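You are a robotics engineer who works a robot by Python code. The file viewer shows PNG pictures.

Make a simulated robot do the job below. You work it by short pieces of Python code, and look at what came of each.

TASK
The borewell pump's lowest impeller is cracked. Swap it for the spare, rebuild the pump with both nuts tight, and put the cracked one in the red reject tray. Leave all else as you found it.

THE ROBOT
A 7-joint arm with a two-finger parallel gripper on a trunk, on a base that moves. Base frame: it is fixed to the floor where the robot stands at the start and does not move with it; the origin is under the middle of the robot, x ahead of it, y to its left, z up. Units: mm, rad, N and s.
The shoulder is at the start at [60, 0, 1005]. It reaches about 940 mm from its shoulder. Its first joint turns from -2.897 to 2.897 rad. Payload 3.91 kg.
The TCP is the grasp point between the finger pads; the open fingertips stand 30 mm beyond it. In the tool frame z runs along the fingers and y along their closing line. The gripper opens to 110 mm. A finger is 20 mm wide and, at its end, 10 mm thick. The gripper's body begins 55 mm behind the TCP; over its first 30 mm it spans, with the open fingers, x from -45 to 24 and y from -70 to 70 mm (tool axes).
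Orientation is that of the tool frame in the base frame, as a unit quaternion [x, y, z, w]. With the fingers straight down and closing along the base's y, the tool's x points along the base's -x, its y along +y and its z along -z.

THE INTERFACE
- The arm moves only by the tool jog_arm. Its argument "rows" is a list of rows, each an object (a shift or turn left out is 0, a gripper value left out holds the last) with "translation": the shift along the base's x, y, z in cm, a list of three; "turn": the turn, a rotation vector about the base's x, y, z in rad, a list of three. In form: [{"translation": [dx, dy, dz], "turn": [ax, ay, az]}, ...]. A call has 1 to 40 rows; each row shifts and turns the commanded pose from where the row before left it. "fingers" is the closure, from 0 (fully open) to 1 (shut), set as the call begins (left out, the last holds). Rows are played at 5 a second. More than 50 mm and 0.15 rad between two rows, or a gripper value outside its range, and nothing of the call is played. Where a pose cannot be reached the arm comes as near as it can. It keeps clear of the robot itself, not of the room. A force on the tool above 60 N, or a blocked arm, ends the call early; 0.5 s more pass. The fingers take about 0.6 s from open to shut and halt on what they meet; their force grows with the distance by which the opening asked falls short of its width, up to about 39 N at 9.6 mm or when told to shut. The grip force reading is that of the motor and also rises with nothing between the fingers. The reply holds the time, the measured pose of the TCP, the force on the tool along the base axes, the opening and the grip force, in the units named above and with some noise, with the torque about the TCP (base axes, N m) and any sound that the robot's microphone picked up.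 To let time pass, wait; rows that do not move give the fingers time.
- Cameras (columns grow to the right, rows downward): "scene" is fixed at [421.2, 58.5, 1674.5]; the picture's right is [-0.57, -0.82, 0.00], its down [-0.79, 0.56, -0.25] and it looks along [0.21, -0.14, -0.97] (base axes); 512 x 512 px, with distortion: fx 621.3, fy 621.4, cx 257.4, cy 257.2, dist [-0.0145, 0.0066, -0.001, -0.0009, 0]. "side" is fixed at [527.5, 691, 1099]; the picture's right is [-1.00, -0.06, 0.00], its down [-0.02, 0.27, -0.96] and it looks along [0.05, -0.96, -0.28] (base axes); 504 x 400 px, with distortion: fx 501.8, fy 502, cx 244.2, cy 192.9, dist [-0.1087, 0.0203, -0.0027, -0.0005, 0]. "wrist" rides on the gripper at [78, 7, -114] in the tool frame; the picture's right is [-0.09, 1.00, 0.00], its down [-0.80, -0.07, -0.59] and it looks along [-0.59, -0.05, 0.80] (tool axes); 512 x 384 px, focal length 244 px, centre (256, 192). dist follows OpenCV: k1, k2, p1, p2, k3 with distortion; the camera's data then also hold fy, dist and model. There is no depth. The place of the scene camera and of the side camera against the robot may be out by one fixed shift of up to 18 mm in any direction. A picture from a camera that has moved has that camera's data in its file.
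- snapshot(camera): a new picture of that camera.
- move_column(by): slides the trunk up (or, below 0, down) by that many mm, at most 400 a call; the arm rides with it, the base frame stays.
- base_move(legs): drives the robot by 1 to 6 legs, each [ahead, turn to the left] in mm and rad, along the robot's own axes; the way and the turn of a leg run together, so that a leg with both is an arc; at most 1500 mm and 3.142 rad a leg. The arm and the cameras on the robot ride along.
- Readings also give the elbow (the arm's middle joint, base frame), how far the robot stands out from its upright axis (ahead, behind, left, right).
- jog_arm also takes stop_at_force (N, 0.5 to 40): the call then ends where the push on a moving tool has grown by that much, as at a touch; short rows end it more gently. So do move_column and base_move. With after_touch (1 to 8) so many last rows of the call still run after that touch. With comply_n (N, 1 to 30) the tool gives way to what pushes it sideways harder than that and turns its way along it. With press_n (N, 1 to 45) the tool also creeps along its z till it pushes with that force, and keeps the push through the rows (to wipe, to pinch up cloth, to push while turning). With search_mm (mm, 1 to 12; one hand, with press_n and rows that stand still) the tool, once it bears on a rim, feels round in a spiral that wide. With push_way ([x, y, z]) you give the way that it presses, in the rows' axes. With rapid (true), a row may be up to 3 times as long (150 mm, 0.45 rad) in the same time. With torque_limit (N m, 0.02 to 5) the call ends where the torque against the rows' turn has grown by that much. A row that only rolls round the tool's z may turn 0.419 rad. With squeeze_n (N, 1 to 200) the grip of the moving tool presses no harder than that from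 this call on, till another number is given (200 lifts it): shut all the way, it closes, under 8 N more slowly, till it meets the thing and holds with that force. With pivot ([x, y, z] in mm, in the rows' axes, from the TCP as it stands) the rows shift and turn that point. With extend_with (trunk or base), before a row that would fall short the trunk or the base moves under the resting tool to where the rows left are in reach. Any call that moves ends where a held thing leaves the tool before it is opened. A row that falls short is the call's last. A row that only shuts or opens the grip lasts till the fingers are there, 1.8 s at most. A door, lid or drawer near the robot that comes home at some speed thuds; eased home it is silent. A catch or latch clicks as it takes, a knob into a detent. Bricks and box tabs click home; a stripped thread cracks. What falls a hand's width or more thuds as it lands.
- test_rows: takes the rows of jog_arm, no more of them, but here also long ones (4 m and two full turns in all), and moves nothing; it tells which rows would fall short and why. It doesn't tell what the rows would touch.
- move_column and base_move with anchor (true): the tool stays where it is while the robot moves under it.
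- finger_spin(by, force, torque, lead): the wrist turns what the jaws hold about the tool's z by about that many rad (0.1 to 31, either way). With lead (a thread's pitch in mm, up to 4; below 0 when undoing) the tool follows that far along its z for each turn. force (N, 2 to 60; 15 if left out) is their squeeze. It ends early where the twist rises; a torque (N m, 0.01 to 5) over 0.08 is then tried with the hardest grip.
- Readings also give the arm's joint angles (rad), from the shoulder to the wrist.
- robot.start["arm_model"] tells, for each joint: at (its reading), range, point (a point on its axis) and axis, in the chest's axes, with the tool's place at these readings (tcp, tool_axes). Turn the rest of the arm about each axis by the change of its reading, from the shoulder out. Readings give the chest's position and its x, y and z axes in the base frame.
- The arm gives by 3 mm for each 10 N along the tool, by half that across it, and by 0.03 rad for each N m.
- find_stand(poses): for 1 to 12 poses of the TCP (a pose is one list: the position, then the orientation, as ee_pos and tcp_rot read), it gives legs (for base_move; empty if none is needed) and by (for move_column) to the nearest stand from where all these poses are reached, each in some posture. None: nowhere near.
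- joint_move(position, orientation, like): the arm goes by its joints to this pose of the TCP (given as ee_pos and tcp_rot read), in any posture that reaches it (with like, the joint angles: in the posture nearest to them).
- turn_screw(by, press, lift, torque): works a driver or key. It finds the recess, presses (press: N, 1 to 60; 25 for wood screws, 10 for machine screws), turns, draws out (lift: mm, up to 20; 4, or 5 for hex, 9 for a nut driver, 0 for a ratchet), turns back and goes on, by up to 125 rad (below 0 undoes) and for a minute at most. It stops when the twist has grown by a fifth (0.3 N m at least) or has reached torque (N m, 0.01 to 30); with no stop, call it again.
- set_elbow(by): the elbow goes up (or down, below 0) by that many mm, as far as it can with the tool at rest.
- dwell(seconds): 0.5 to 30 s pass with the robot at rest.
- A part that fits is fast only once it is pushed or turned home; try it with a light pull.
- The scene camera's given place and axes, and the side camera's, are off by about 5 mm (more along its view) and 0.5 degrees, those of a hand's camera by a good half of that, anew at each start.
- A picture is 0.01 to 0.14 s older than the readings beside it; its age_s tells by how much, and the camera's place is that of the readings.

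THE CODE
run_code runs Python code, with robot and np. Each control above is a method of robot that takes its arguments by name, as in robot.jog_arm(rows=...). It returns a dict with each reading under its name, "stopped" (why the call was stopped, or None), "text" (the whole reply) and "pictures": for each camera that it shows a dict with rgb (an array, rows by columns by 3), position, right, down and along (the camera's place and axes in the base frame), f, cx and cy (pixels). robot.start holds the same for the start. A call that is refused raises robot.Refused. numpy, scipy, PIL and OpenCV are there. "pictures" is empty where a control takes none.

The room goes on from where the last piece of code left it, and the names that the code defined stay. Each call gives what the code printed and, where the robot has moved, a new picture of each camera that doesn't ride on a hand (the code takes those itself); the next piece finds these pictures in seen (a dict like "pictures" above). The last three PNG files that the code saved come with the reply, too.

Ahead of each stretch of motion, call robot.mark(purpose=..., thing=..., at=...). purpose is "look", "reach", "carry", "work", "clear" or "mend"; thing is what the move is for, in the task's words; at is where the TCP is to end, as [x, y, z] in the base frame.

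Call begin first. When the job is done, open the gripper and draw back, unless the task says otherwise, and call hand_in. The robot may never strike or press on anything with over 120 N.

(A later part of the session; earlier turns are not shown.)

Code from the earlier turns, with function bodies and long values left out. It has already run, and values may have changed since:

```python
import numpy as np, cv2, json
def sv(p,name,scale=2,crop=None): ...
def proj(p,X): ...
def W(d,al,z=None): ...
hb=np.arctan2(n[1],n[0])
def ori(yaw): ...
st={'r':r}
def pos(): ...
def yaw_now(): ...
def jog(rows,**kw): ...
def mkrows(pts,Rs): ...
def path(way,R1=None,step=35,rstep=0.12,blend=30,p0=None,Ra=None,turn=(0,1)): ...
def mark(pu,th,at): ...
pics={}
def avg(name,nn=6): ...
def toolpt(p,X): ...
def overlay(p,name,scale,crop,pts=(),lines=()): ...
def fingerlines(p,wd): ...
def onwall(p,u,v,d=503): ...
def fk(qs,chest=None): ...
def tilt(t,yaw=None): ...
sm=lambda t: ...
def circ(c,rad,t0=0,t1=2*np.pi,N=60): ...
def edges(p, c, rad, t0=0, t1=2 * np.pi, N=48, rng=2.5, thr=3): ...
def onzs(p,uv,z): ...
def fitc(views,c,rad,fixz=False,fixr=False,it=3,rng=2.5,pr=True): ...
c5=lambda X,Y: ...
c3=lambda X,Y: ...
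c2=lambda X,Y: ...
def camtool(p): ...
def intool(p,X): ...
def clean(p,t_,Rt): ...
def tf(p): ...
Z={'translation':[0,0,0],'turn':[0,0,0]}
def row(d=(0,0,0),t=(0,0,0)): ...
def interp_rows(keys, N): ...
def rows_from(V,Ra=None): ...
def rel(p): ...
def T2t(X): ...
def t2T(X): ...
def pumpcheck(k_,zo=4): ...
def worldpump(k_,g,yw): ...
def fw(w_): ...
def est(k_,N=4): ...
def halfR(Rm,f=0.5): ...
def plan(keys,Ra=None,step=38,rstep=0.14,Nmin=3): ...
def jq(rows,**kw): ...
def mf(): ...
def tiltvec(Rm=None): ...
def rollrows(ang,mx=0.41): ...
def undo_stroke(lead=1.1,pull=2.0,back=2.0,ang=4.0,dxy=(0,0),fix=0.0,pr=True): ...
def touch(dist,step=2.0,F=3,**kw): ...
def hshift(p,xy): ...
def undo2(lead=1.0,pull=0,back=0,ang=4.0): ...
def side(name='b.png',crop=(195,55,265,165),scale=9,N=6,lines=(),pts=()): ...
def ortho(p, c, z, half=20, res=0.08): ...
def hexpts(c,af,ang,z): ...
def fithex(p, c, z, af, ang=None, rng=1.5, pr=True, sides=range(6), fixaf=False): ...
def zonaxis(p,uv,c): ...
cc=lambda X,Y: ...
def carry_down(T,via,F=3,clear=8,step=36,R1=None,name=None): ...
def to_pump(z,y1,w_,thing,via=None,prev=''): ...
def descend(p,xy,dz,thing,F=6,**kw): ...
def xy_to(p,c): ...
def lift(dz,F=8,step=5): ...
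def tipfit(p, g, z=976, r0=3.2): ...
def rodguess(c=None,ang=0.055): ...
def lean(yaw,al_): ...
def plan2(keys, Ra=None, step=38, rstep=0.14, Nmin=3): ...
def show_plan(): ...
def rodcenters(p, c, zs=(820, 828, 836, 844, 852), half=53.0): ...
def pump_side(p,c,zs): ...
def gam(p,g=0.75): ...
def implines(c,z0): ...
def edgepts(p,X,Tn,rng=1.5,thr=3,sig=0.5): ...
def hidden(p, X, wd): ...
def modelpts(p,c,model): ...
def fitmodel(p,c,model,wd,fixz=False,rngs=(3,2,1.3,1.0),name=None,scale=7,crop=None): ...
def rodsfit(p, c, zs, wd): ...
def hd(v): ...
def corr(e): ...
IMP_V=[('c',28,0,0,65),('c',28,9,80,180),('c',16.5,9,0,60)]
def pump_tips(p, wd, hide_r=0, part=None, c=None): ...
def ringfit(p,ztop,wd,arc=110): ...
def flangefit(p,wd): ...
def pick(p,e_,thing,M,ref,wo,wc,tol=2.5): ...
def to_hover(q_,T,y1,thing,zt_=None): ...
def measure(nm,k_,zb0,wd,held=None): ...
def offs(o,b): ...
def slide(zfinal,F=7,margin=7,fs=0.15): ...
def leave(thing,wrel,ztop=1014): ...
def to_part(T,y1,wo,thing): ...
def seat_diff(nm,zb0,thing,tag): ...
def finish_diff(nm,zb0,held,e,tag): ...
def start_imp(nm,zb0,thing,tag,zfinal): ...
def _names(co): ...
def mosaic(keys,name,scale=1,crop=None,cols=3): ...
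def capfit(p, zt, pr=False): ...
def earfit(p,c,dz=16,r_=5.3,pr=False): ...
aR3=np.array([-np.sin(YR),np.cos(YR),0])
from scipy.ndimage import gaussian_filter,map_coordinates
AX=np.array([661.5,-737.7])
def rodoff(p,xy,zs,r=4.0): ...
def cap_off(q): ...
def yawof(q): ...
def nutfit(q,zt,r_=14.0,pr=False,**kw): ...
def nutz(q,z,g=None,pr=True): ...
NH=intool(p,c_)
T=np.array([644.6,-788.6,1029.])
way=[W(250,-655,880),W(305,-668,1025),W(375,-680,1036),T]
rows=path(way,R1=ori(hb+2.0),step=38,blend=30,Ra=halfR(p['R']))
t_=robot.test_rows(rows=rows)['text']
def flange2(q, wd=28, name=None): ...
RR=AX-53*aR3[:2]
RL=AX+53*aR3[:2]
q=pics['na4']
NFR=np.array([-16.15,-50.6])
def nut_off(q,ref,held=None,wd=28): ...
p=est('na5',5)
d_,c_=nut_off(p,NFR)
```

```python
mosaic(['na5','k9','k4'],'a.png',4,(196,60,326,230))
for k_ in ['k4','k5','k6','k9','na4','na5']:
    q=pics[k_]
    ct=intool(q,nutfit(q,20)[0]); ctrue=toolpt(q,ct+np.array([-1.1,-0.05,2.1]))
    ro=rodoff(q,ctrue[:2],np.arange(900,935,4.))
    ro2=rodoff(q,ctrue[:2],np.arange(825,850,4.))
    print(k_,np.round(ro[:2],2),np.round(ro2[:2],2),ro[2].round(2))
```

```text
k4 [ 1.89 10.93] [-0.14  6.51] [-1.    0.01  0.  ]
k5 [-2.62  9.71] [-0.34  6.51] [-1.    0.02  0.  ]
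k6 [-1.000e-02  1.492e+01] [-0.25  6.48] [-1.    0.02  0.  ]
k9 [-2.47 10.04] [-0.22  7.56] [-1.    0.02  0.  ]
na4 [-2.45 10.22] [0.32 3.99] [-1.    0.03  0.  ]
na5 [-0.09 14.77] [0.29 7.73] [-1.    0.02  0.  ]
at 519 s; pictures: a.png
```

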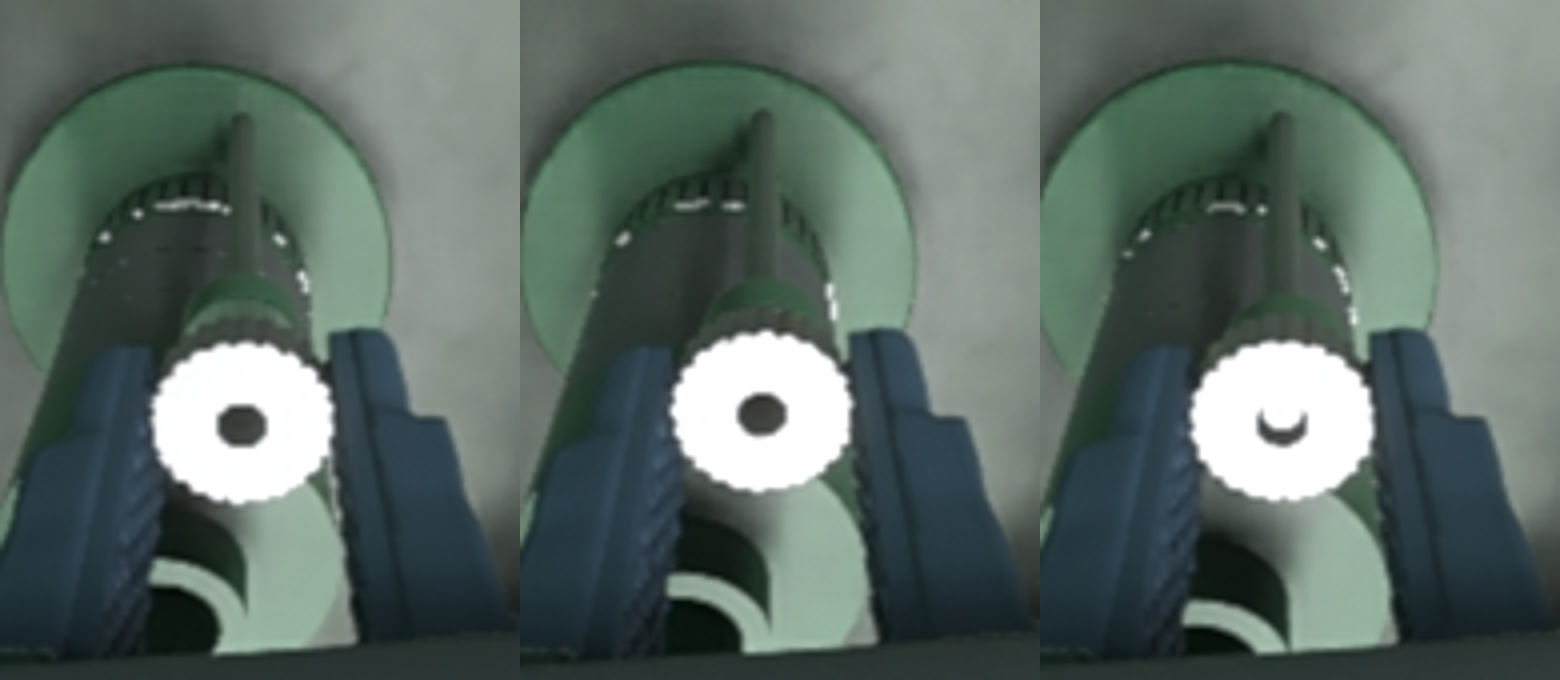

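```python
from scipy.optimize import least_squares
def arcfit(q,c,r_,angs,rng=2.0,it=3,free_r=False,sign=0):
    img=gaussian_filter(q['rgb'].astype(float),(0.5,0.5,0)); c=np.array(c,float)
    for _ in range(it):
        P=[]
        for a_ in angs:
            u=np.array([np.cos(a_),np.sin(a_),0]); ss=np.arange(-rng,rng+.01,0.1)
            X=c+(r_+ss[:,None])*u; uv=np.array(proj(q,X)).reshape(-1,2)
            pr_=np.stack([map_coordinates(img[...,k],[uv[:,1],uv[:,0]],order=3) for k in range(3)],1)
            g=np.gradient(pr_,axis=0); g=np.linalg.norm(g,axis=1) if sign==0 else sign*g[:,1]
            i=np.argmax(g)
            if 0<i<len(ss)-1: P.append(X[i,:2])
        P=np.array(P)
        if free_r:
            s=least_squares(lambda x:np.linalg.norm(P-x[:2],axis=1)-x[2],np.r_[c[:2],r_],loss='cauchy',f_scale=0.3); c[:2]=s.x[:2]; r_=s.x[2]
        else:
            s=least_squares(lambda x:np.linalg.norm(P-x,axis=1)-r_,c[:2],loss='cauchy',f_scale=0.3); c[:2]=s.x
    return c,r_,len(P),np.median(np.abs(s.fun))
def camang(q,c): d=np.array(q['position'])[:2]-np.array(c)[:2]; return np.arctan2(d[1],d[0])
q=pics['c13']
for RRx in (RR,RL):
    print(arcfit(q,np.r_[RRx+[1,0.5],964.3],10.3,camang(q,RRx)+np.linspace(-1.2,1.2,24),free_r=True))
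for k_ in ['k4','k6','k9','k10','na4','na5']:
    q=pics[k_]
    ct=intool(q,nutfit(q,20)[0]); ctrue=toolpt(q,ct+np.array([-1.1,-0.05,2.1]))
    a0=camang(q,RR)
    top=arcfit(q,np.r_[RR+[0.7,-0.5],964.3],10.3,a0+np.linspace(-0.9,0.9,18),sign=-1) if k_[0]=='n' or k_=='k10' else None
    a1=camang(q,AX)
    bo=arcfit(q,np.r_[AX+[1,0],981.7],17,a1+np.linspace(-0.1,0.9,14),sign=-1)
    bi=arcfit(q,np.r_[AX+[1,0],981.7],11.85,a1+np.linspace(-0.1,0.9,14),sign=1)
    print(k_,'nut',ctrue.round(2),'top',None if top is None else (top[0].round(2),top[2],round(top[3],2)),'boss',bo[0].round(2),bo[2],round(bo[3],2),bi[0].round(2),bi[2],round(bi[3],2))
```

```text
(array([ 645.4163748 , -786.49671343,  964.3       ]), np.float64(10.953888100990593), 23, np.float64(0.10566276425472765))
(array([ 679.09425858, -686.70826937,  964.3       ]), np.float64(10.869203827877126), 24, np.float64(0.10539993793730229))
k4 nut [ 645.28 -788.58  980.37] top None boss [ 663.28 -737.    981.7 ] 10 0.7 [ 662.18 -736.15  981.7 ] 14 0.23
k6 nut [ 644.48 -788.57  982.67] top None boss [ 661.58 -736.28  981.7 ] 11 0.2 [ 658.43 -743.28  981.7 ] 14 0.22
k9 nut [ 645.09 -789.24  985.83] top None boss [ 661.85 -736.87  981.7 ] 12 0.35 [ 663.97 -736.58  981.7 ] 12 0.11
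k10 nut [ 644.03 -791.87 1002.65] top (array([ 644.54, -788.97,  964.3 ]), 18, np.float64(0.1)) boss [ 661.6  -738.09  981.7 ] 10 0.3 [ 660.3  -737.27  981.7 ] 14 0.21
na4 nut [ 644.49 -789.45 1010.06] top (array([ 645.51, -788.65,  964.3 ]), 18, np.float64(0.09)) boss [ 659.32 -737.6   981.7 ] 14 0.34 [ 661.13 -737.28  981.7 ] 12 0.13
na5 nut [ 646.4  -788.86  993.38] top (array([ 646.97, -787.04,  964.3 ]), 18, np.float64(0.14)) boss [ 661.78 -736.22  981.7 ] 10 0.29 [ 661.81 -739.25  981.7 ] 9 0.18
at 519 s; pictures: none, as the robot has not moved
```

```python
NHELD=np.array([0.0,0.17,20.3])
r=jog([row((0.45,1.1,-1.2),-0.4*tiltvec(p['R']))]+[row((0,0,-1.3))]*7,stop_at_force=3)
p=est('na6',5); d_,c_=nut_off(p,NFR); print(r['stopped'])
print(arcfit(p,np.r_[RR+[0.7,-0.5],964.3],10.9,camang(p,RR)+np.linspace(-0.7,0.7,18),sign=-1))
mosaic(['na6','k9'],'a.png',4,(196,60,326,230))
```

```text
t 521.4 p [645.2, -787.1, 1003.3] B [ 407. -684.] q [0.73, -0.684, -0.002, 0.0] F [-0.6, -0.4, 0.0] T [0.01, -0.03, -0.02] w 27.0 gf 19.5 stop stopped in row 8: the force on the tool changed by as much as was asked; the commanded pose now lies on the row's line, as far along as the tool got
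    {"joints allow a turn about the tool's z of": [4.712, -1.396], 'stops so far': 1, 'stopped in row 8': "the force on the tool changed by as much as was asked; the commanded pose now lies on the row's line, as far along as the tool got"}
nut [ 645.28 -787.4   983.5 ] in tool [-1.000e-02  1.700e-01  2.029e+01] fl [ 661.69 -737.32  810.  ] (44, 0.23) need [ 0.27 -0.52] tilt [ 0.0031  0.0047 -0.    ]
stopped in row 8: the force on the tool changed by as much as was asked; the commanded pose now lies on the row's line, as far along as the tool got
(array([ 645.68144544, -786.52148935,  964.3       ]), 10.9, 13, np.float64(0.16004517266909346))
at 521 s; pictures: scene, side, a.png
```

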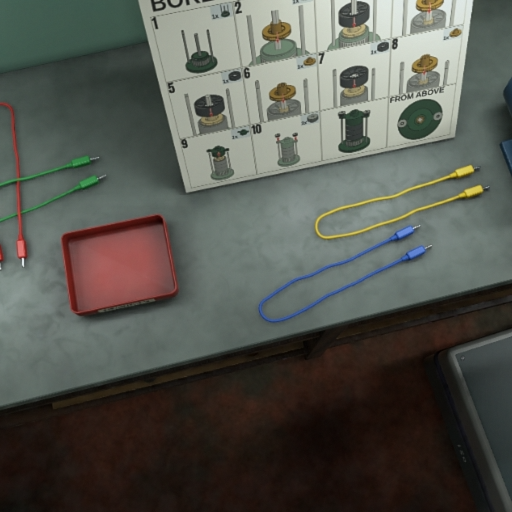

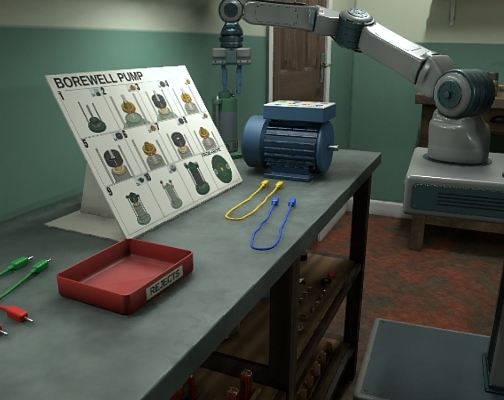

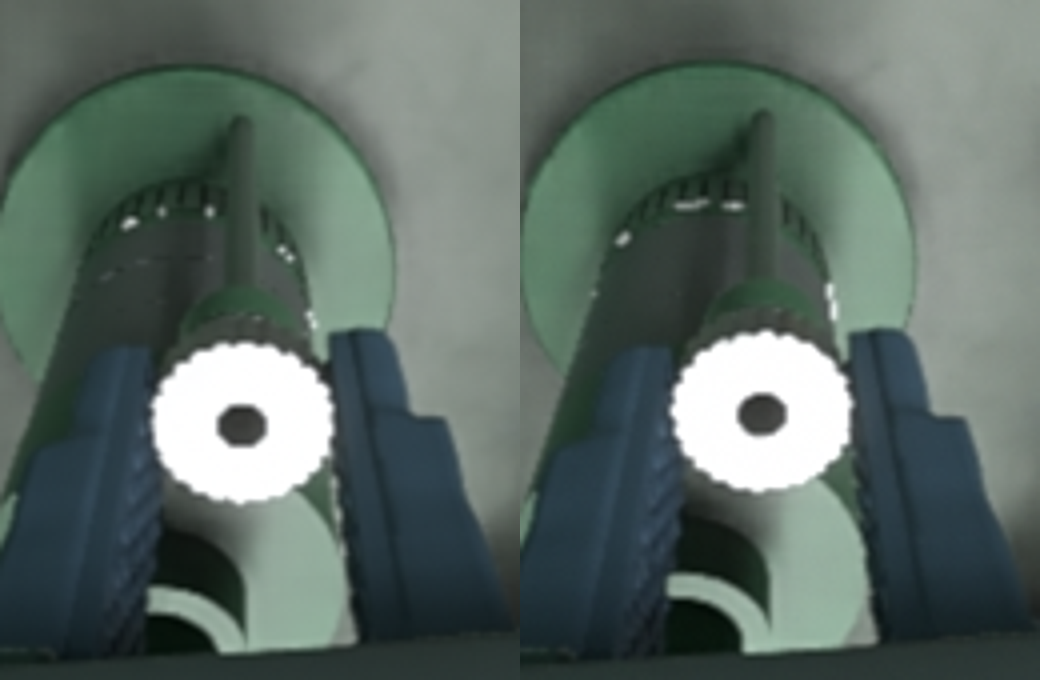

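```python
print(rollrows(-4.0)[:2], len(rollrows(-4.0)))
print(robot.test_rows(rows=rollrows(-4.0))['text'][:200])
mark('work','first nut',pos())
r=jog(rollrows(-4.0)+[Z,Z],press_n=3,torque_limit=0.18)
print(r['text'][:900])
p=est('na7',4); c_=nutfit(p,20,pr=True)[0]; print(intool(p,c_).round(2),yaw_now()-hb,tiltvec(p['R']))
mosaic(['na7','k2'],'a.png',4,(176,40,346,230))
```

```text
[{'translation': [0.0, 0.0, 0.0], 'turn': [0.0, 0.0, -0.2]}, {'translation': [0.0, 0.0, 0.0], 'turn': [0.0, 0.0, -0.4]}] 11
every row is in reach
t 524.4 p [644.6, -788.9, 1001.8] B [ 407. -686.] q [0.927, 0.375, 0.0, 0.002] F [-1.2, -1.5, 3.9] T [-0.03, -0.03, 0.04] w 27.0 gf 19.8 stop None
    {'mean force': [-1.44, -1.49, 3.07], "joints allow a turn about the tool's z of": [0.698, -5.411], 'stops so far': 1}
t: 524.4
ee_pos: [644.6, -788.9, 1001.8]
tcp_rot: [0.927, 0.375, 0.0, 0.002]
ft_force: [-1.2, -1.5, 3.9]
mean force: [-1.44, -1.49, 3.07]
ft_torque: [-0.03, -0.03, 0.04]
gripper_width: 27.0
finger_force: 19.8
joint angles: [-2.625, -0.908, -2.243, 1.049, -0.672, 1.45, 2.288]
elbow: [298.3, -731.2, 1218.2]
joints allow a turn about the tool's z of: [0.698, -5.411]
trunk travel left (down, up): [-448.0, 162.0]
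robot x, y, heading: [4.6, -504.5, -0.318]
stands out: [760.0, 255.0, 258.0, 258.0]
chest position: [7.9, -502.9, 1003.9]
chest axes: [[0.9492, -0.3147, 0.0002], [0.3147, 0.9492, 0.0002], [-0.0003, -0.0001, 1.0]]
stops so far: 1
c [ 646.03 -787.83  984.52] B [ 408.  -684.3] r 14.0 n [48] med 0.2
[ 1.05  0.12 18.22] -2.0045269913976473 [-0.00411162 -0.00186323  0.        ]
at 524 s; pictures: scene, side, a.png
```

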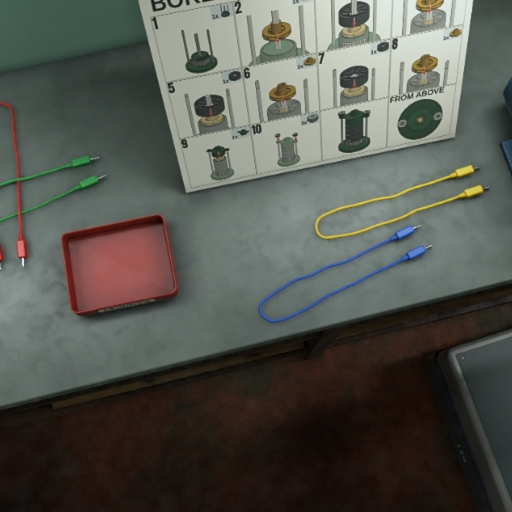

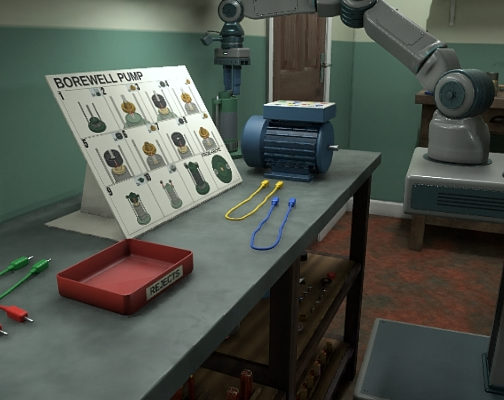

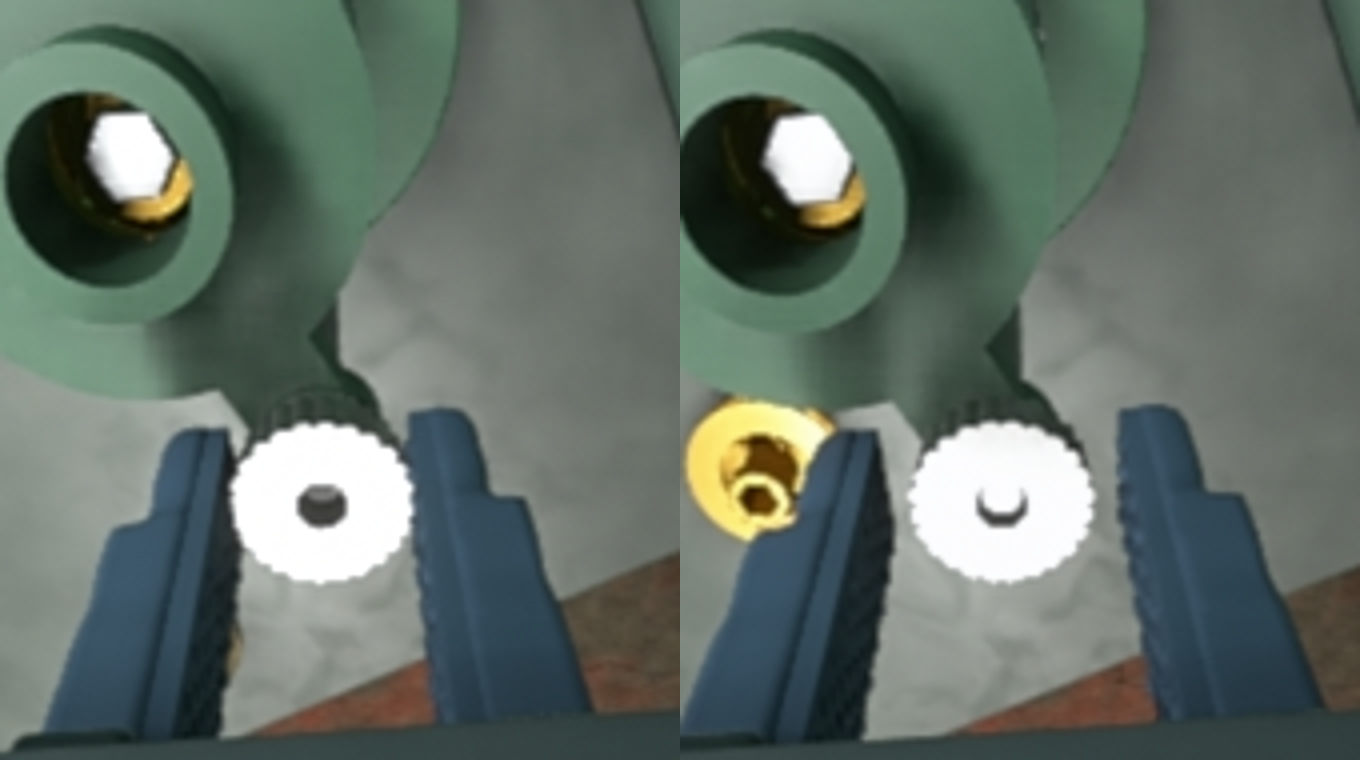

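```python
BIAS=np.array([-1.1,-0.05,2.1])
def nut_in_tool(q): return intool(q,nutfit(q,20)[0])+BIAS
def regrip(thing,tag,yaw1=2.0,wc=22):
    Fz=st['r'].get('mean force',st['r']['ft_force'])
    Fz=np.array(Fz if not isinstance(Fz,str) else st['r']['ft_force'],float)
    jq([row((0,0,0.3*max(min(Fz[2],4),-4))),Z],fingers=fw(37))
    ang=yaw1-((yaw_now()-hb+np.pi)%(2*np.pi)-np.pi)
    r=jq(rollrows(ang))
    q=est(tag,4); h=nut_in_tool(q); tv=tiltvec(q['R'])
    print(tag,'nut in tool',h.round(2),'nut',toolpt(q,h).round(2),'tilt',tv.round(4),'F',r['ft_force'])
    if np.abs(h[:2]).max()>3 or abs(h[2]-20.5)>3: return None
    d=hshift(q,0.7*h[:2]); d=np.array(d,float); d[2]=-0.7*(h[2]-20.7)
    r=jog([row(d,-0.6*tv),Z,Z,Z],fingers=fw(wc))
    return q
def stroke(ang=-4.0,tl=0.18,press=2):
    r=jog(rollrows(ang)+[Z,Z],press_n=press,torque_limit=tl)
    print('yaw',round((yaw_now()-hb+np.pi)%(2*np.pi)-np.pi,2), 'sound' in r['text'] and r['text'])
    return r
mark('work','first nut',pos()-[0,0,3])
for i_ in range(2):
    q=regrip('first nut','na8_%d'%i_)
    if q is None: break
    r=stroke()
    if r['stopped'] or np.linalg.norm(r['ft_force'][:2])>6: break
p=est('na9',4); print(toolpt(p,nut_in_tool(p)).round(2)); mosaic(['na9','k2'],'a.png',4,(176,40,346,230))
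```

```text
na8_0 nut in tool [-0.44  0.99 20.31] nut [ 645.81 -787.76  983.62] tilt [-0.0016  0.0048  0.    ] F [0.3, -0.4, 0.5]
t 528.9 p [645.5, -788.1, 1002.6] B [ 408. -685.] q [0.729, -0.684, -0.001, 0.002] F [-0.4, -1.8, 0.7] T [-0.03, 0.02, 0.03] w 26.7 gf 19.6 stop None
    {'mean force': [0.75, -1.58, 0.65], "joints allow a turn about the tool's z of": [4.712, -1.396], 'stops so far': 1}
t 532.0 p [646.4, -787.9, 1003.2] B [ 408. -684.] q [0.927, 0.376, -0.001, 0.002] F [1.8, -1.2, 1.1] T [-0.03, 0.02, 0.02] w 26.8 gf 19.8 stop None
    {'mean force': [2.85, -1.96, 3.07], "joints allow a turn about the tool's z of": [0.698, -5.411], 'stops so far': 1}
yaw -2.0 False
na8_1 nut in tool [-0.12 -0.23 21.68] nut [ 645.66 -788.24  982.48] tilt [ 0.0009  0.0014 -0.    ] F [-0.1, -0.7, 0.6]
t 536.3 p [644.8, -787.7, 1004.2] B [ 407. -685.] q [0.729, -0.684, -0.001, 0.0] F [0.9, 0.2, 2.5] T [-0.02, 0.0, 0.01] w 27.0 gf 19.7 stop None
    {'mean force': [0.59, -0.13, 2.51], "joints allow a turn about the tool's z of": [4.712, -1.396], 'stops so far': 1}
t 539.3 p [645.0, -788.6, 1001.4] B [ 407. -685.] q [0.926, 0.376, -0.001, 0.001] F [-0.8, -2.3, 3.0] T [0.05, 0.03, 0.02] w 27.0 gf 20.1 stop None
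    {'mean force': [-1.63, -1.97, 1.02], "joints allow a turn about the tool's z of": [0.698, -5.411], 'stops so far': 1}
yaw -2.0 False
[ 645.61 -789.16  980.9 ]
at 539 s; pictures: scene, side, a.png
```

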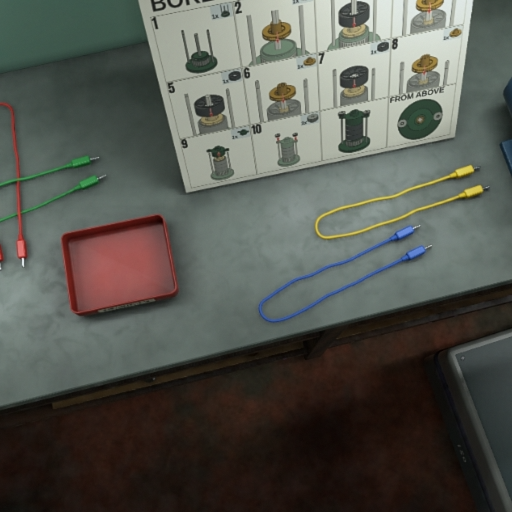

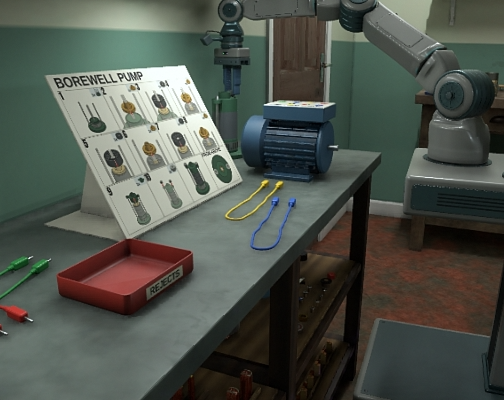

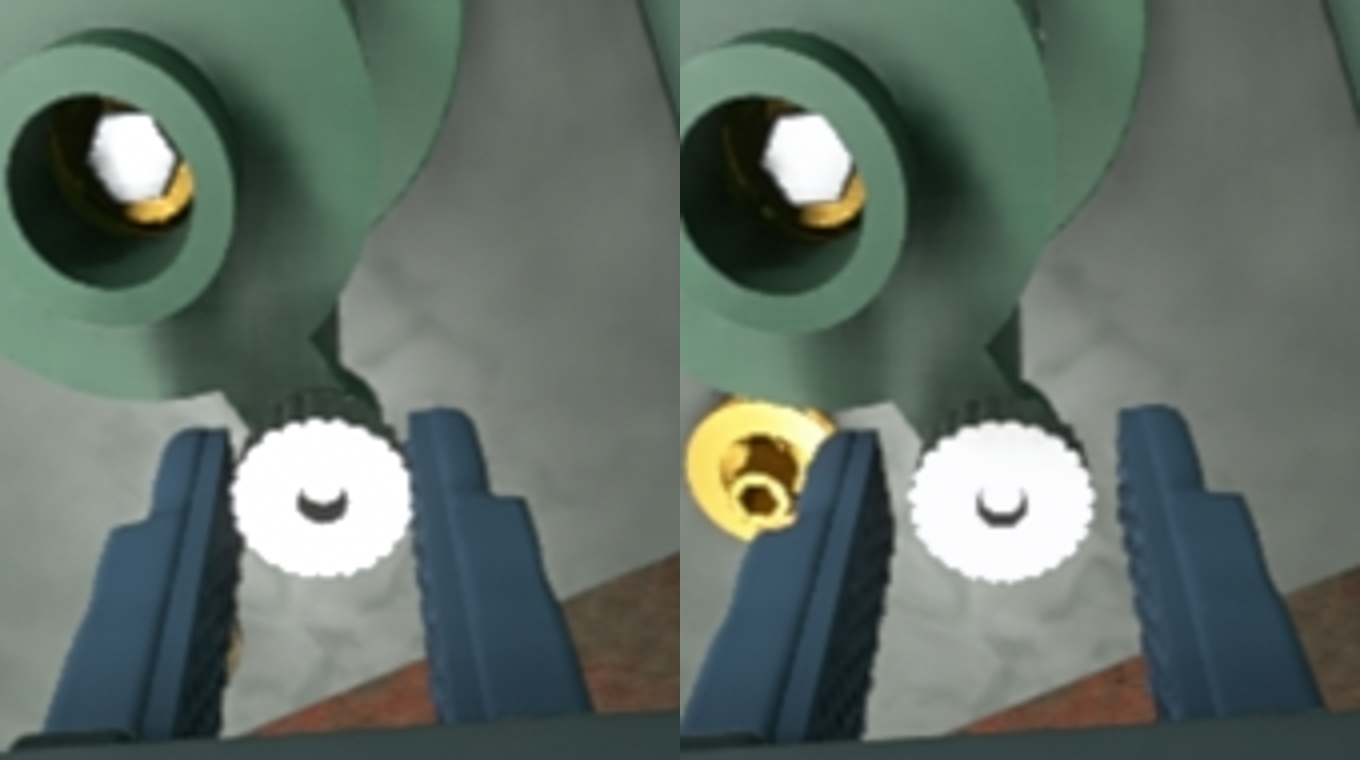

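```python
for i_ in range(2):
    q=regrip('first nut','na10_%d'%i_,wc=23.2)
    if q is None: break
    r=stroke(tl=0.14)
    if r['stopped'] or np.linalg.norm(r['ft_force'][:2])>6: break
p=est('na11',4); print(toolpt(p,nut_in_tool(p)).round(2)); mosaic(['na11','k2'],'a.png',4,(176,40,346,230))
```

```text
na10_0 nut in tool [ 0.03  0.1  21.04] nut [ 645.78 -788.38  980.78] tilt [ 0.0009 -0.0062  0.    ] F [-0.2, -0.4, 0.2]
t 543.7 p [645.4, -788.5, 1001.5] B [ 408. -685.] q [0.73, -0.684, 0.001, 0.002] F [-0.2, 0.1, -0.2] T [0.02, -0.05, -0.03] w 26.7 gf 15.5 stop None
    {'mean force': [-0.38, -0.14, -0.01], "joints allow a turn about the tool's z of": [4.712, -1.396], 'stops so far': 1}
t 546.7 p [645.3, -788.0, 1000.6] B [ 407. -685.] q [0.926, 0.377, 0.001, 0.0] F [-0.6, -1.7, 3.0] T [-0.04, 0.01, 0.01] w 26.7 gf 15.3 stop None
    {'mean force': [-0.12, -1.11, 2.19], "joints allow a turn about the tool's z of": [0.698, -5.411], 'stops so far': 1}
yaw -2.0 False
na10_1 nut in tool [-0.85  0.67 21.23] nut [ 645.17 -788.4   980.29] tilt [ 0.0048  0.0046 -0.    ] F [-0.9, 0.1, 0.5]
t 551.2 p [645.5, -787.2, 1001.8] B [ 407. -684.] q [0.73, -0.684, 0.001, -0.001] F [1.2, -1.1, 0.9] T [0.01, 0.06, 0.0] w 26.9 gf 15.5 stop None
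    {'mean force': [1.48, -1.62, 0.24], "joints allow a turn about the tool's z of": [4.712, -1.396], 'stops so far': 1}
t 554.2 p [645.3, -788.1, 1000.5] B [ 407. -685.] q [0.927, 0.376, 0.002, -0.001] F [-0.1, -0.6, 2.6] T [-0.04, 0.0, -0.03] w 26.9 gf 15.4 stop None
    {'mean force': [0.37, -0.68, 2.5], "joints allow a turn about the tool's z of": [0.698, -5.411], 'stops so far': 1}
yaw -2.0 False
[ 645.53 -788.3   979.39]
at 554 s; pictures: scene, side, a.png
```

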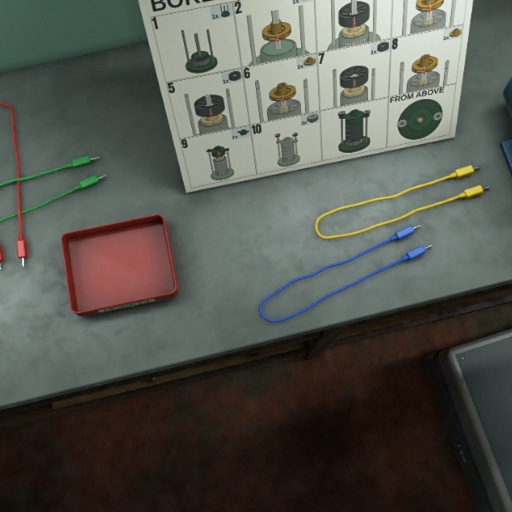

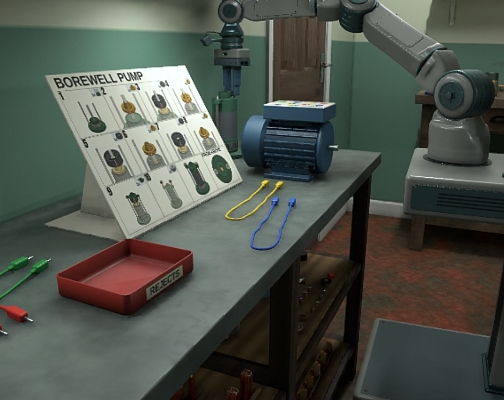

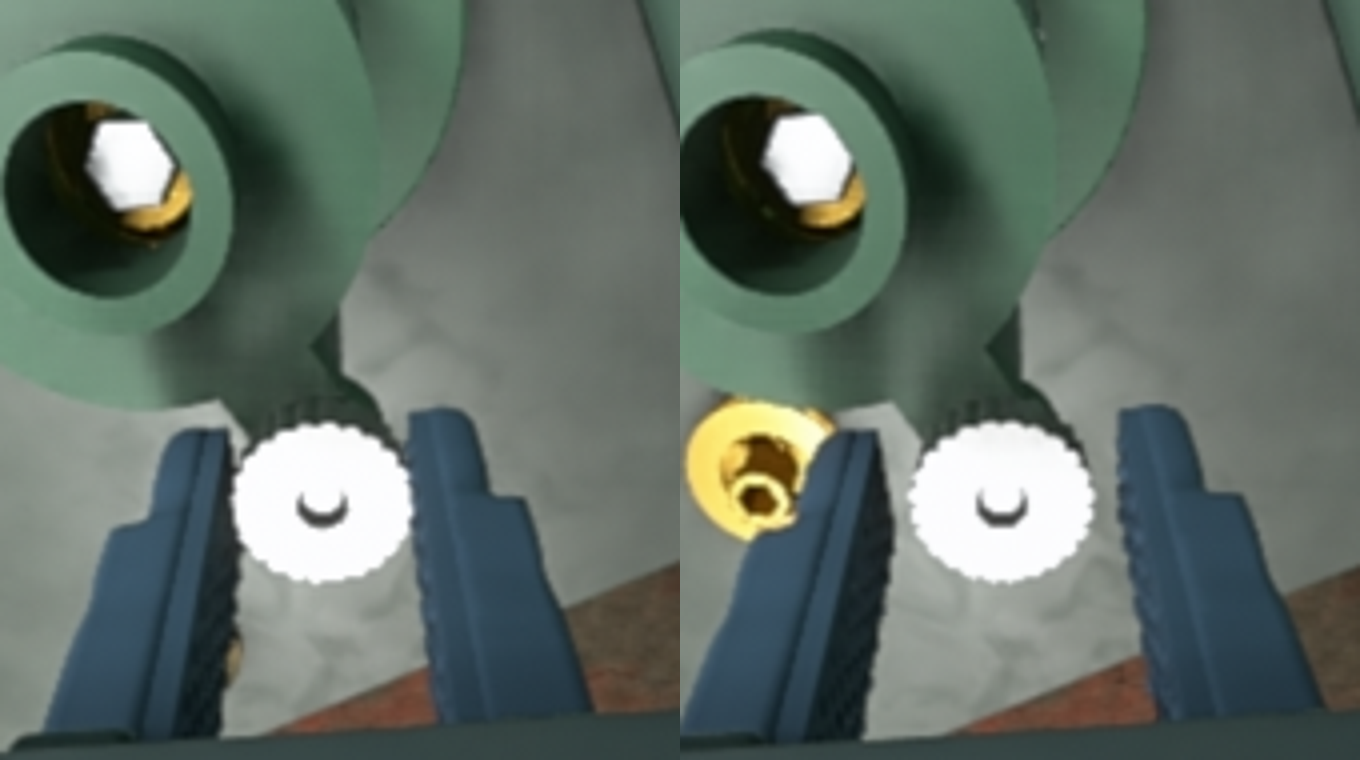

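```python
def stroke(ang=-4.0,tl=0.18,press=2,mx=0.41):
    r=jog(rollrows(ang,mx)+[Z,Z],press_n=press,torque_limit=tl)
    print('yaw',round((yaw_now()-hb+np.pi)%(2*np.pi)-np.pi,2), 'sound' in r['text'] and r['text'])
    return r
q=regrip('first nut','na12',wc=23.2)
if q is not None:
    r=stroke(tl=0.14,mx=0.3)
p=est('na13',4); print(toolpt(p,nut_in_tool(p)).round(2),flange2(p)); mosaic(['na13','k2'],'a.png',4,(176,40,346,230))
```

```text
na12 nut in tool [ 0.49 -0.6  21.56] nut [ 645.47 -787.91  979.37] tilt [-0.0037 -0.0042  0.    ] F [-0.3, 1.0, 1.2]
t 558.5 p [645.4, -789.2, 999.4] B [ 408. -686.] q [0.731, -0.683, -0.002, 0.001] F [0.3, 0.3, 0.1] T [0.01, -0.03, -0.02] w 27.1 gf 16.1 stop None
    {'mean force': [0.16, 0.14, 0.03], "joints allow a turn about the tool's z of": [4.712, -1.396], 'stops so far': 1}
t 562.1 p [645.9, -787.6, 997.2] B [ 408. -684.] q [0.925, 0.379, 0.0, 0.0] F [1.4, 1.0, 3.2] T [-0.02, 0.02, -0.04] w 27.1 gf 16.0 stop None
    {'mean force': [-0.09, -0.01, 1.77], "joints allow a turn about the tool's z of": [0.698, -5.411], 'stops so far': 1}
yaw -2.0 False
[ 645.96 -787.82  977.51] (array([ 663.90744041, -736.46116245,  810.        ]), 27, 0.09)
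at 562 s; pictures: scene, side, a.png
```

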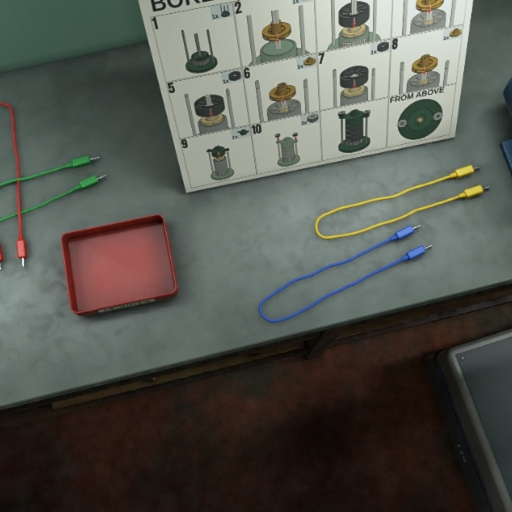

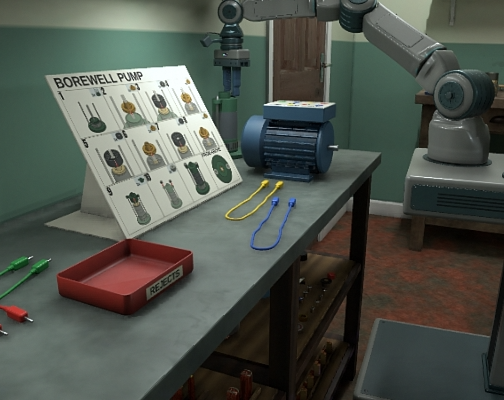

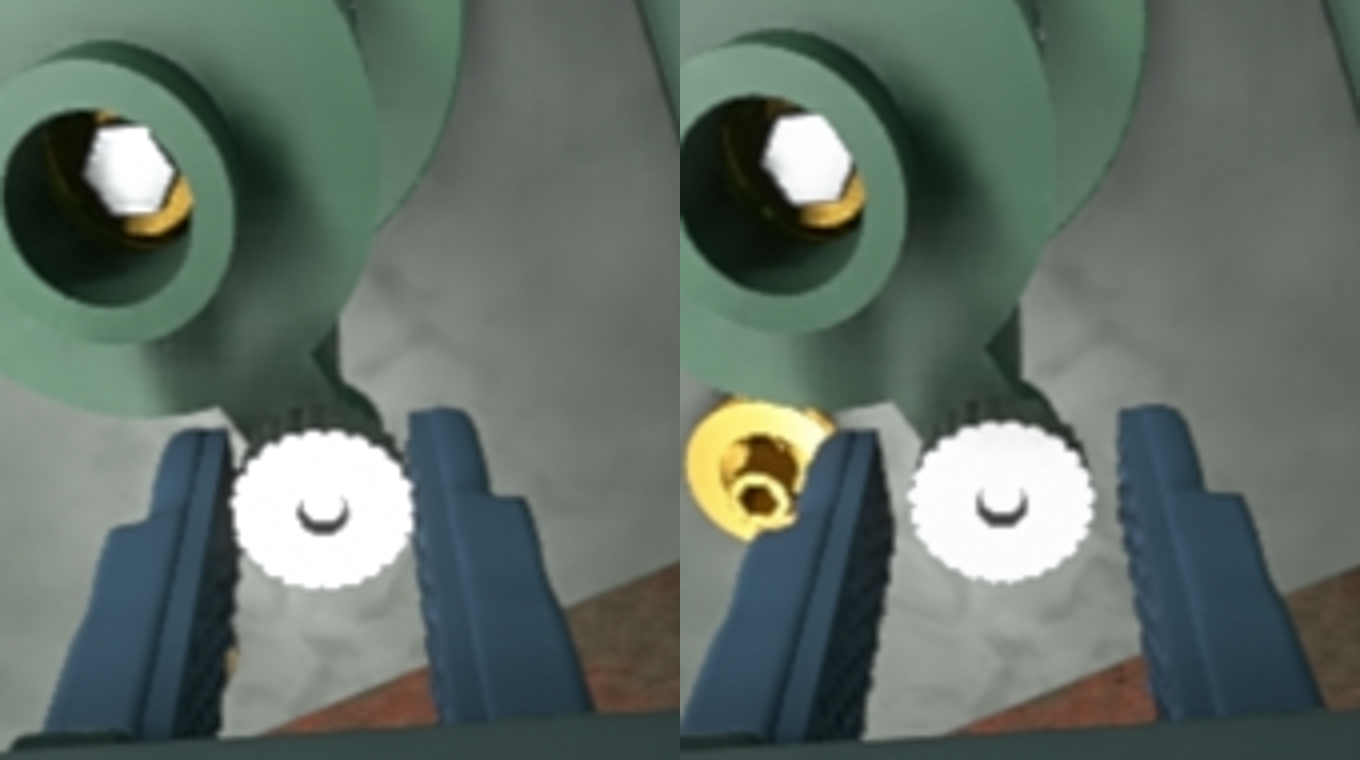

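```python
q=regrip('first nut','na14',wc=23.2)
if q is not None:
    r=stroke(tl=0.14,mx=0.3)
p=est('na15',4); print(toolpt(p,nut_in_tool(p)).round(2),flange2(p)); mosaic(['na15','k2'],'a.png',4,(176,40,346,230))
```

```text
na14 nut in tool [-1.03  1.3  19.57] nut [ 645.54 -788.46  979.1 ] tilt [-0.0006  0.0049  0.    ] F [-0.4, -0.6, 0.3]
t 566.4 p [645.4, -787.2, 998.4] B [ 407. -684.] q [0.73, -0.683, -0.001, 0.001] F [2.4, -1.9, 0.5] T [-0.03, -0.02, -0.01] w 27.0 gf 16.0 stop None
    {'mean force': [2.47, -1.78, 0.19], "joints allow a turn about the tool's z of": [4.712, -1.396], 'stops so far': 1}
t 570.8 p [646.2, -788.2, 996.4] B [ 408. -685.] q [0.927, 0.376, 0.002, -0.001] F [4.2, -0.2, -0.1] T [-0.06, -0.12, 0.11] w 26.8 gf 15.3 stop None
    {'mean force': [3.84, -1.3, 2.3], "joints allow a turn about the tool's z of": [0.698, -5.411], 'stops so far': 1}
yaw -2.0 False
[ 645.33 -789.01  977.25] (array([ 663.01679865, -737.85759382,  810.        ]), 27, 0.08)
at 571 s; pictures: scene, side, a.png
```

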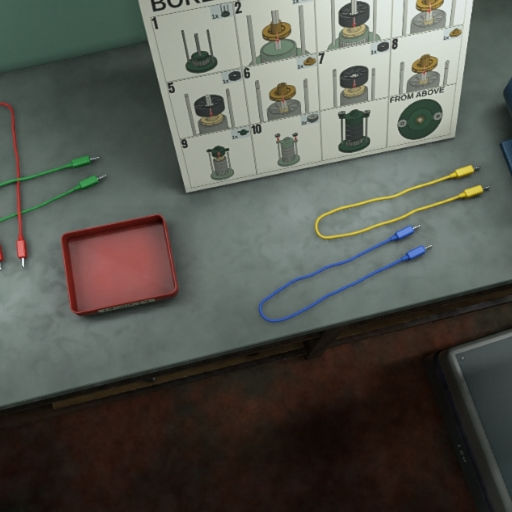

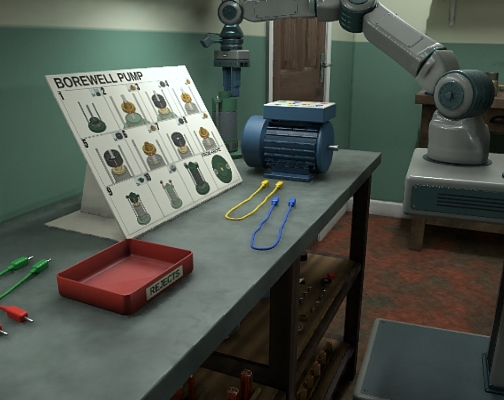

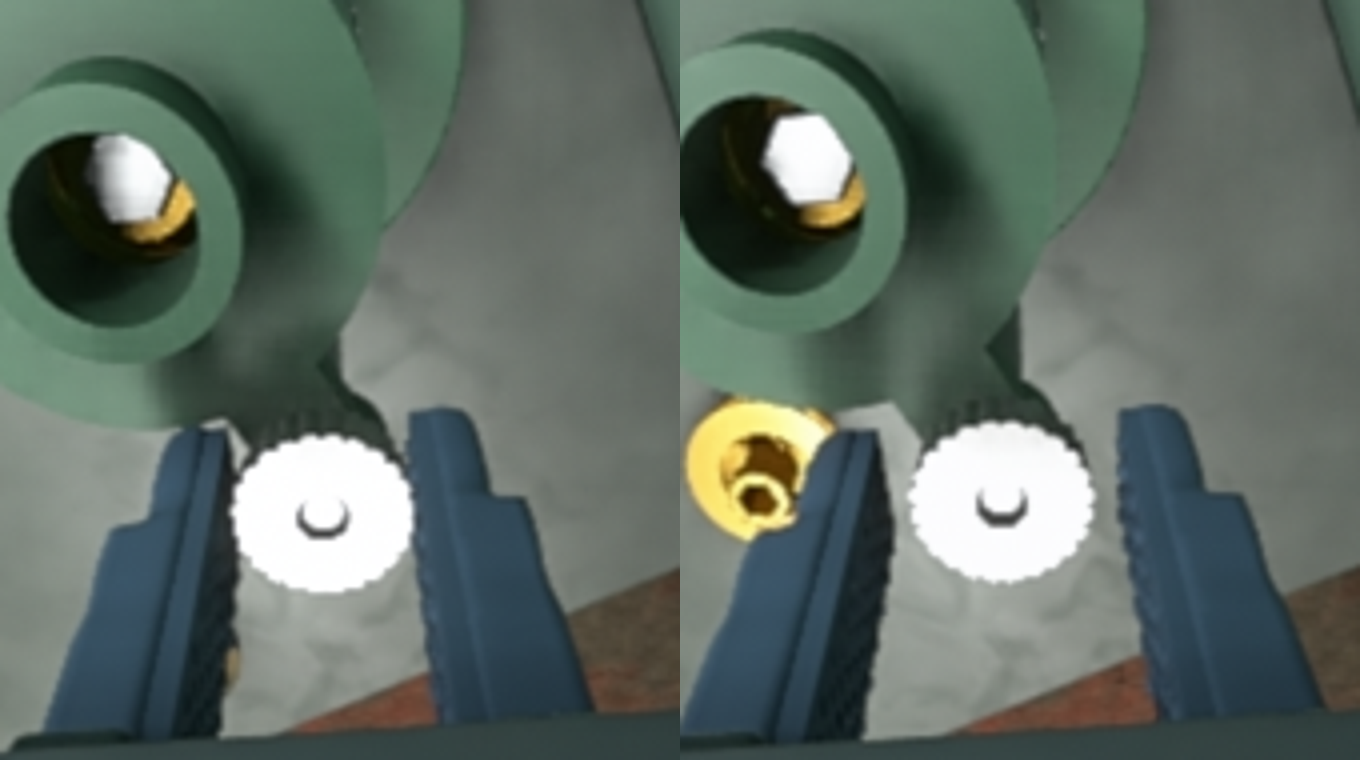

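```python
for k_ in ['k2','na7','na9','na11','na13','na15']:
    q=pics[k_]
    b_=fitc([(q,)],np.r_[AX+[1,0],981.7],11.85,fixr=True,pr=False)[0]
    b2=fitc([(q,)],np.r_[AX+[1,0],981.7],17,fixr=True,pr=False)[0]
    nu=toolpt(q,nut_in_tool(q))
    print(k_,'boss',b_.round(2),b2.round(2),'nut',nu.round(2),'d',(b_-nu).round(2),'tcp',q['tcp'].round(1),tiltvec(q['R']).round(4))
mosaic(['na13','na15'],'a.png',2,None)
side('b.png',crop=(200,70,255,135),scale=14)
```

```text
k2 boss [ 661.06 -736.76  982.38] [ 661.36 -736.8   983.13] nut [ 644.08 -788.6   978.4 ] d [16.99 51.84  3.98] tcp [ 644.3 -788.5  999.2] [ 0.007  -0.0027  0.    ]
na7 boss [ 662.64 -737.43  981.77] [ 662.93 -737.51  982.59] nut [ 645.21 -788.57  982.42] d [17.43 51.13 -0.65] tcp [ 645.2 -788.4 1002.7] [-0.0041 -0.0019  0.    ]
na9 boss [ 663.14 -738.1   982.03] [ 663.45 -738.12  982.89] nut [ 645.61 -789.16  980.9 ] d [17.53 51.06  1.14] tcp [ 646.  -788.8 1003.2] [-0.0034  0.001   0.    ]
na11 boss [ 662.89 -737.15  982.24] [ 663.15 -737.2   982.91] nut [ 645.53 -788.3   979.39] d [17.36 51.15  2.85] tcp [ 646.  -787.7 1000.8] [ 0.0034 -0.0028  0.    ]
na13 boss [ 663.22 -736.92  980.94] [ 663.45 -736.94  981.54] nut [ 645.96 -787.82  977.51] d [17.26 50.9   3.44] tcp [ 646.8 -786.9  997.7] [-0.0013 -0.0019  0.    ]
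na15 boss [ 662.46 -739.74  982.99] [ 662.6  -739.71  983.32] nut [ 645.33 -789.01  977.25] d [17.12 49.27  5.74] tcp [ 646.6 -787.6  997.2] [ 0.0019 -0.0024  0.    ]
at 571 s; pictures: b.png
```

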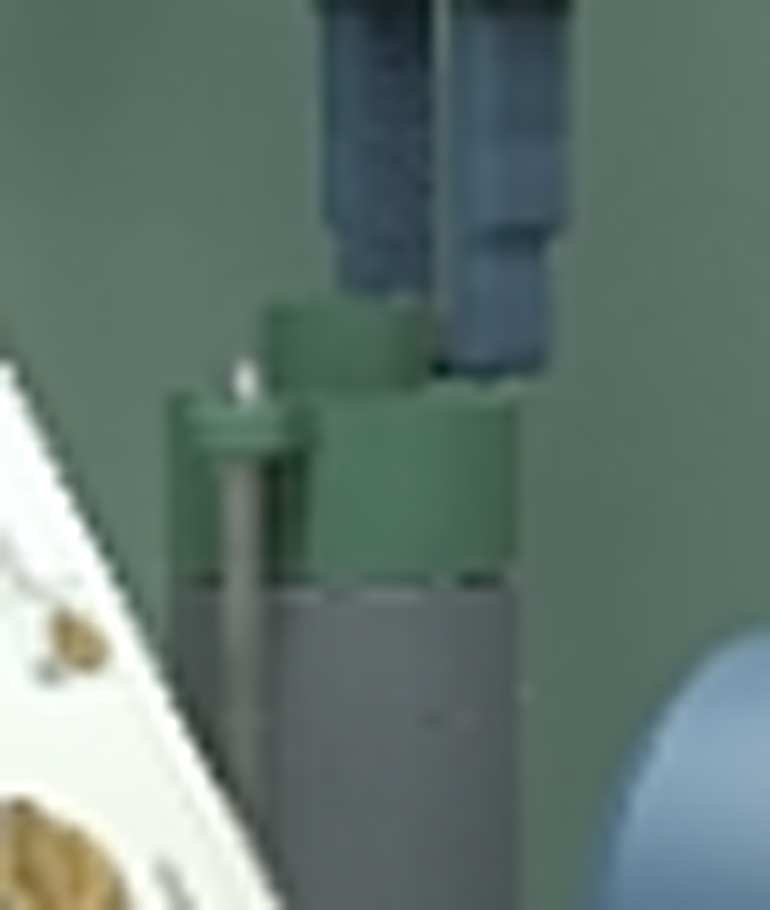

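```python
def bossrel(q,wd=28):
    f_=fitmodel(q,np.r_[AX+[1,-0.5],982.2],[('c',11.85,0,0,180)],wd,rngs=(3,2,1.3,1))
    return f_
print(IMP_V[:3])
mark('mend','first nut',pos())
r=jog([row((-0.4,0.1,0.6))]+rollrows(0.9,0.3)+[Z,Z])
p=est('na16',5)
b_=fitc([(p,)],np.r_[AX+[1,0],981.7],11.85,fixr=True,pr=True)[0]; nu=toolpt(p,nut_in_tool(pics['na15']))
print(b_.round(2),nu.round(2),(b_-nu).round(2),yaw_now()-hb)
sv(p,'a.png',3,(106,40,346,260)); side('b.png',crop=(200,70,255,135),scale=14)
```

```text
[('c', 28, 0, 0, 65), ('c', 28, 9, 80, 180), ('c', 16.5, 9, 0, 60)]
t 572.3 p [645.9, -787.0, 997.2] B [ 408. -684.] q [0.671, 0.741, 0.001, 0.0] F [3.9, -0.5, 1.3] T [-0.03, -0.16, -0.03] w 26.8 gf 15.5 stop None
    {'mean force': [4.05, -0.19, 1.02], "joints allow a turn about the tool's z of": [1.745, -4.538], 'stops so far': 1}
c [ 662.06 -739.17  983.66] B [ 405.5 -633.2] r 11.85 n [48] med 0.08
[ 662.06 -739.17  983.66] [ 645.97 -788.81  977.64] [16.1  49.64  6.02] -1.1034775647046986
at 572 s; pictures: scene, side, a.png, b.png
```

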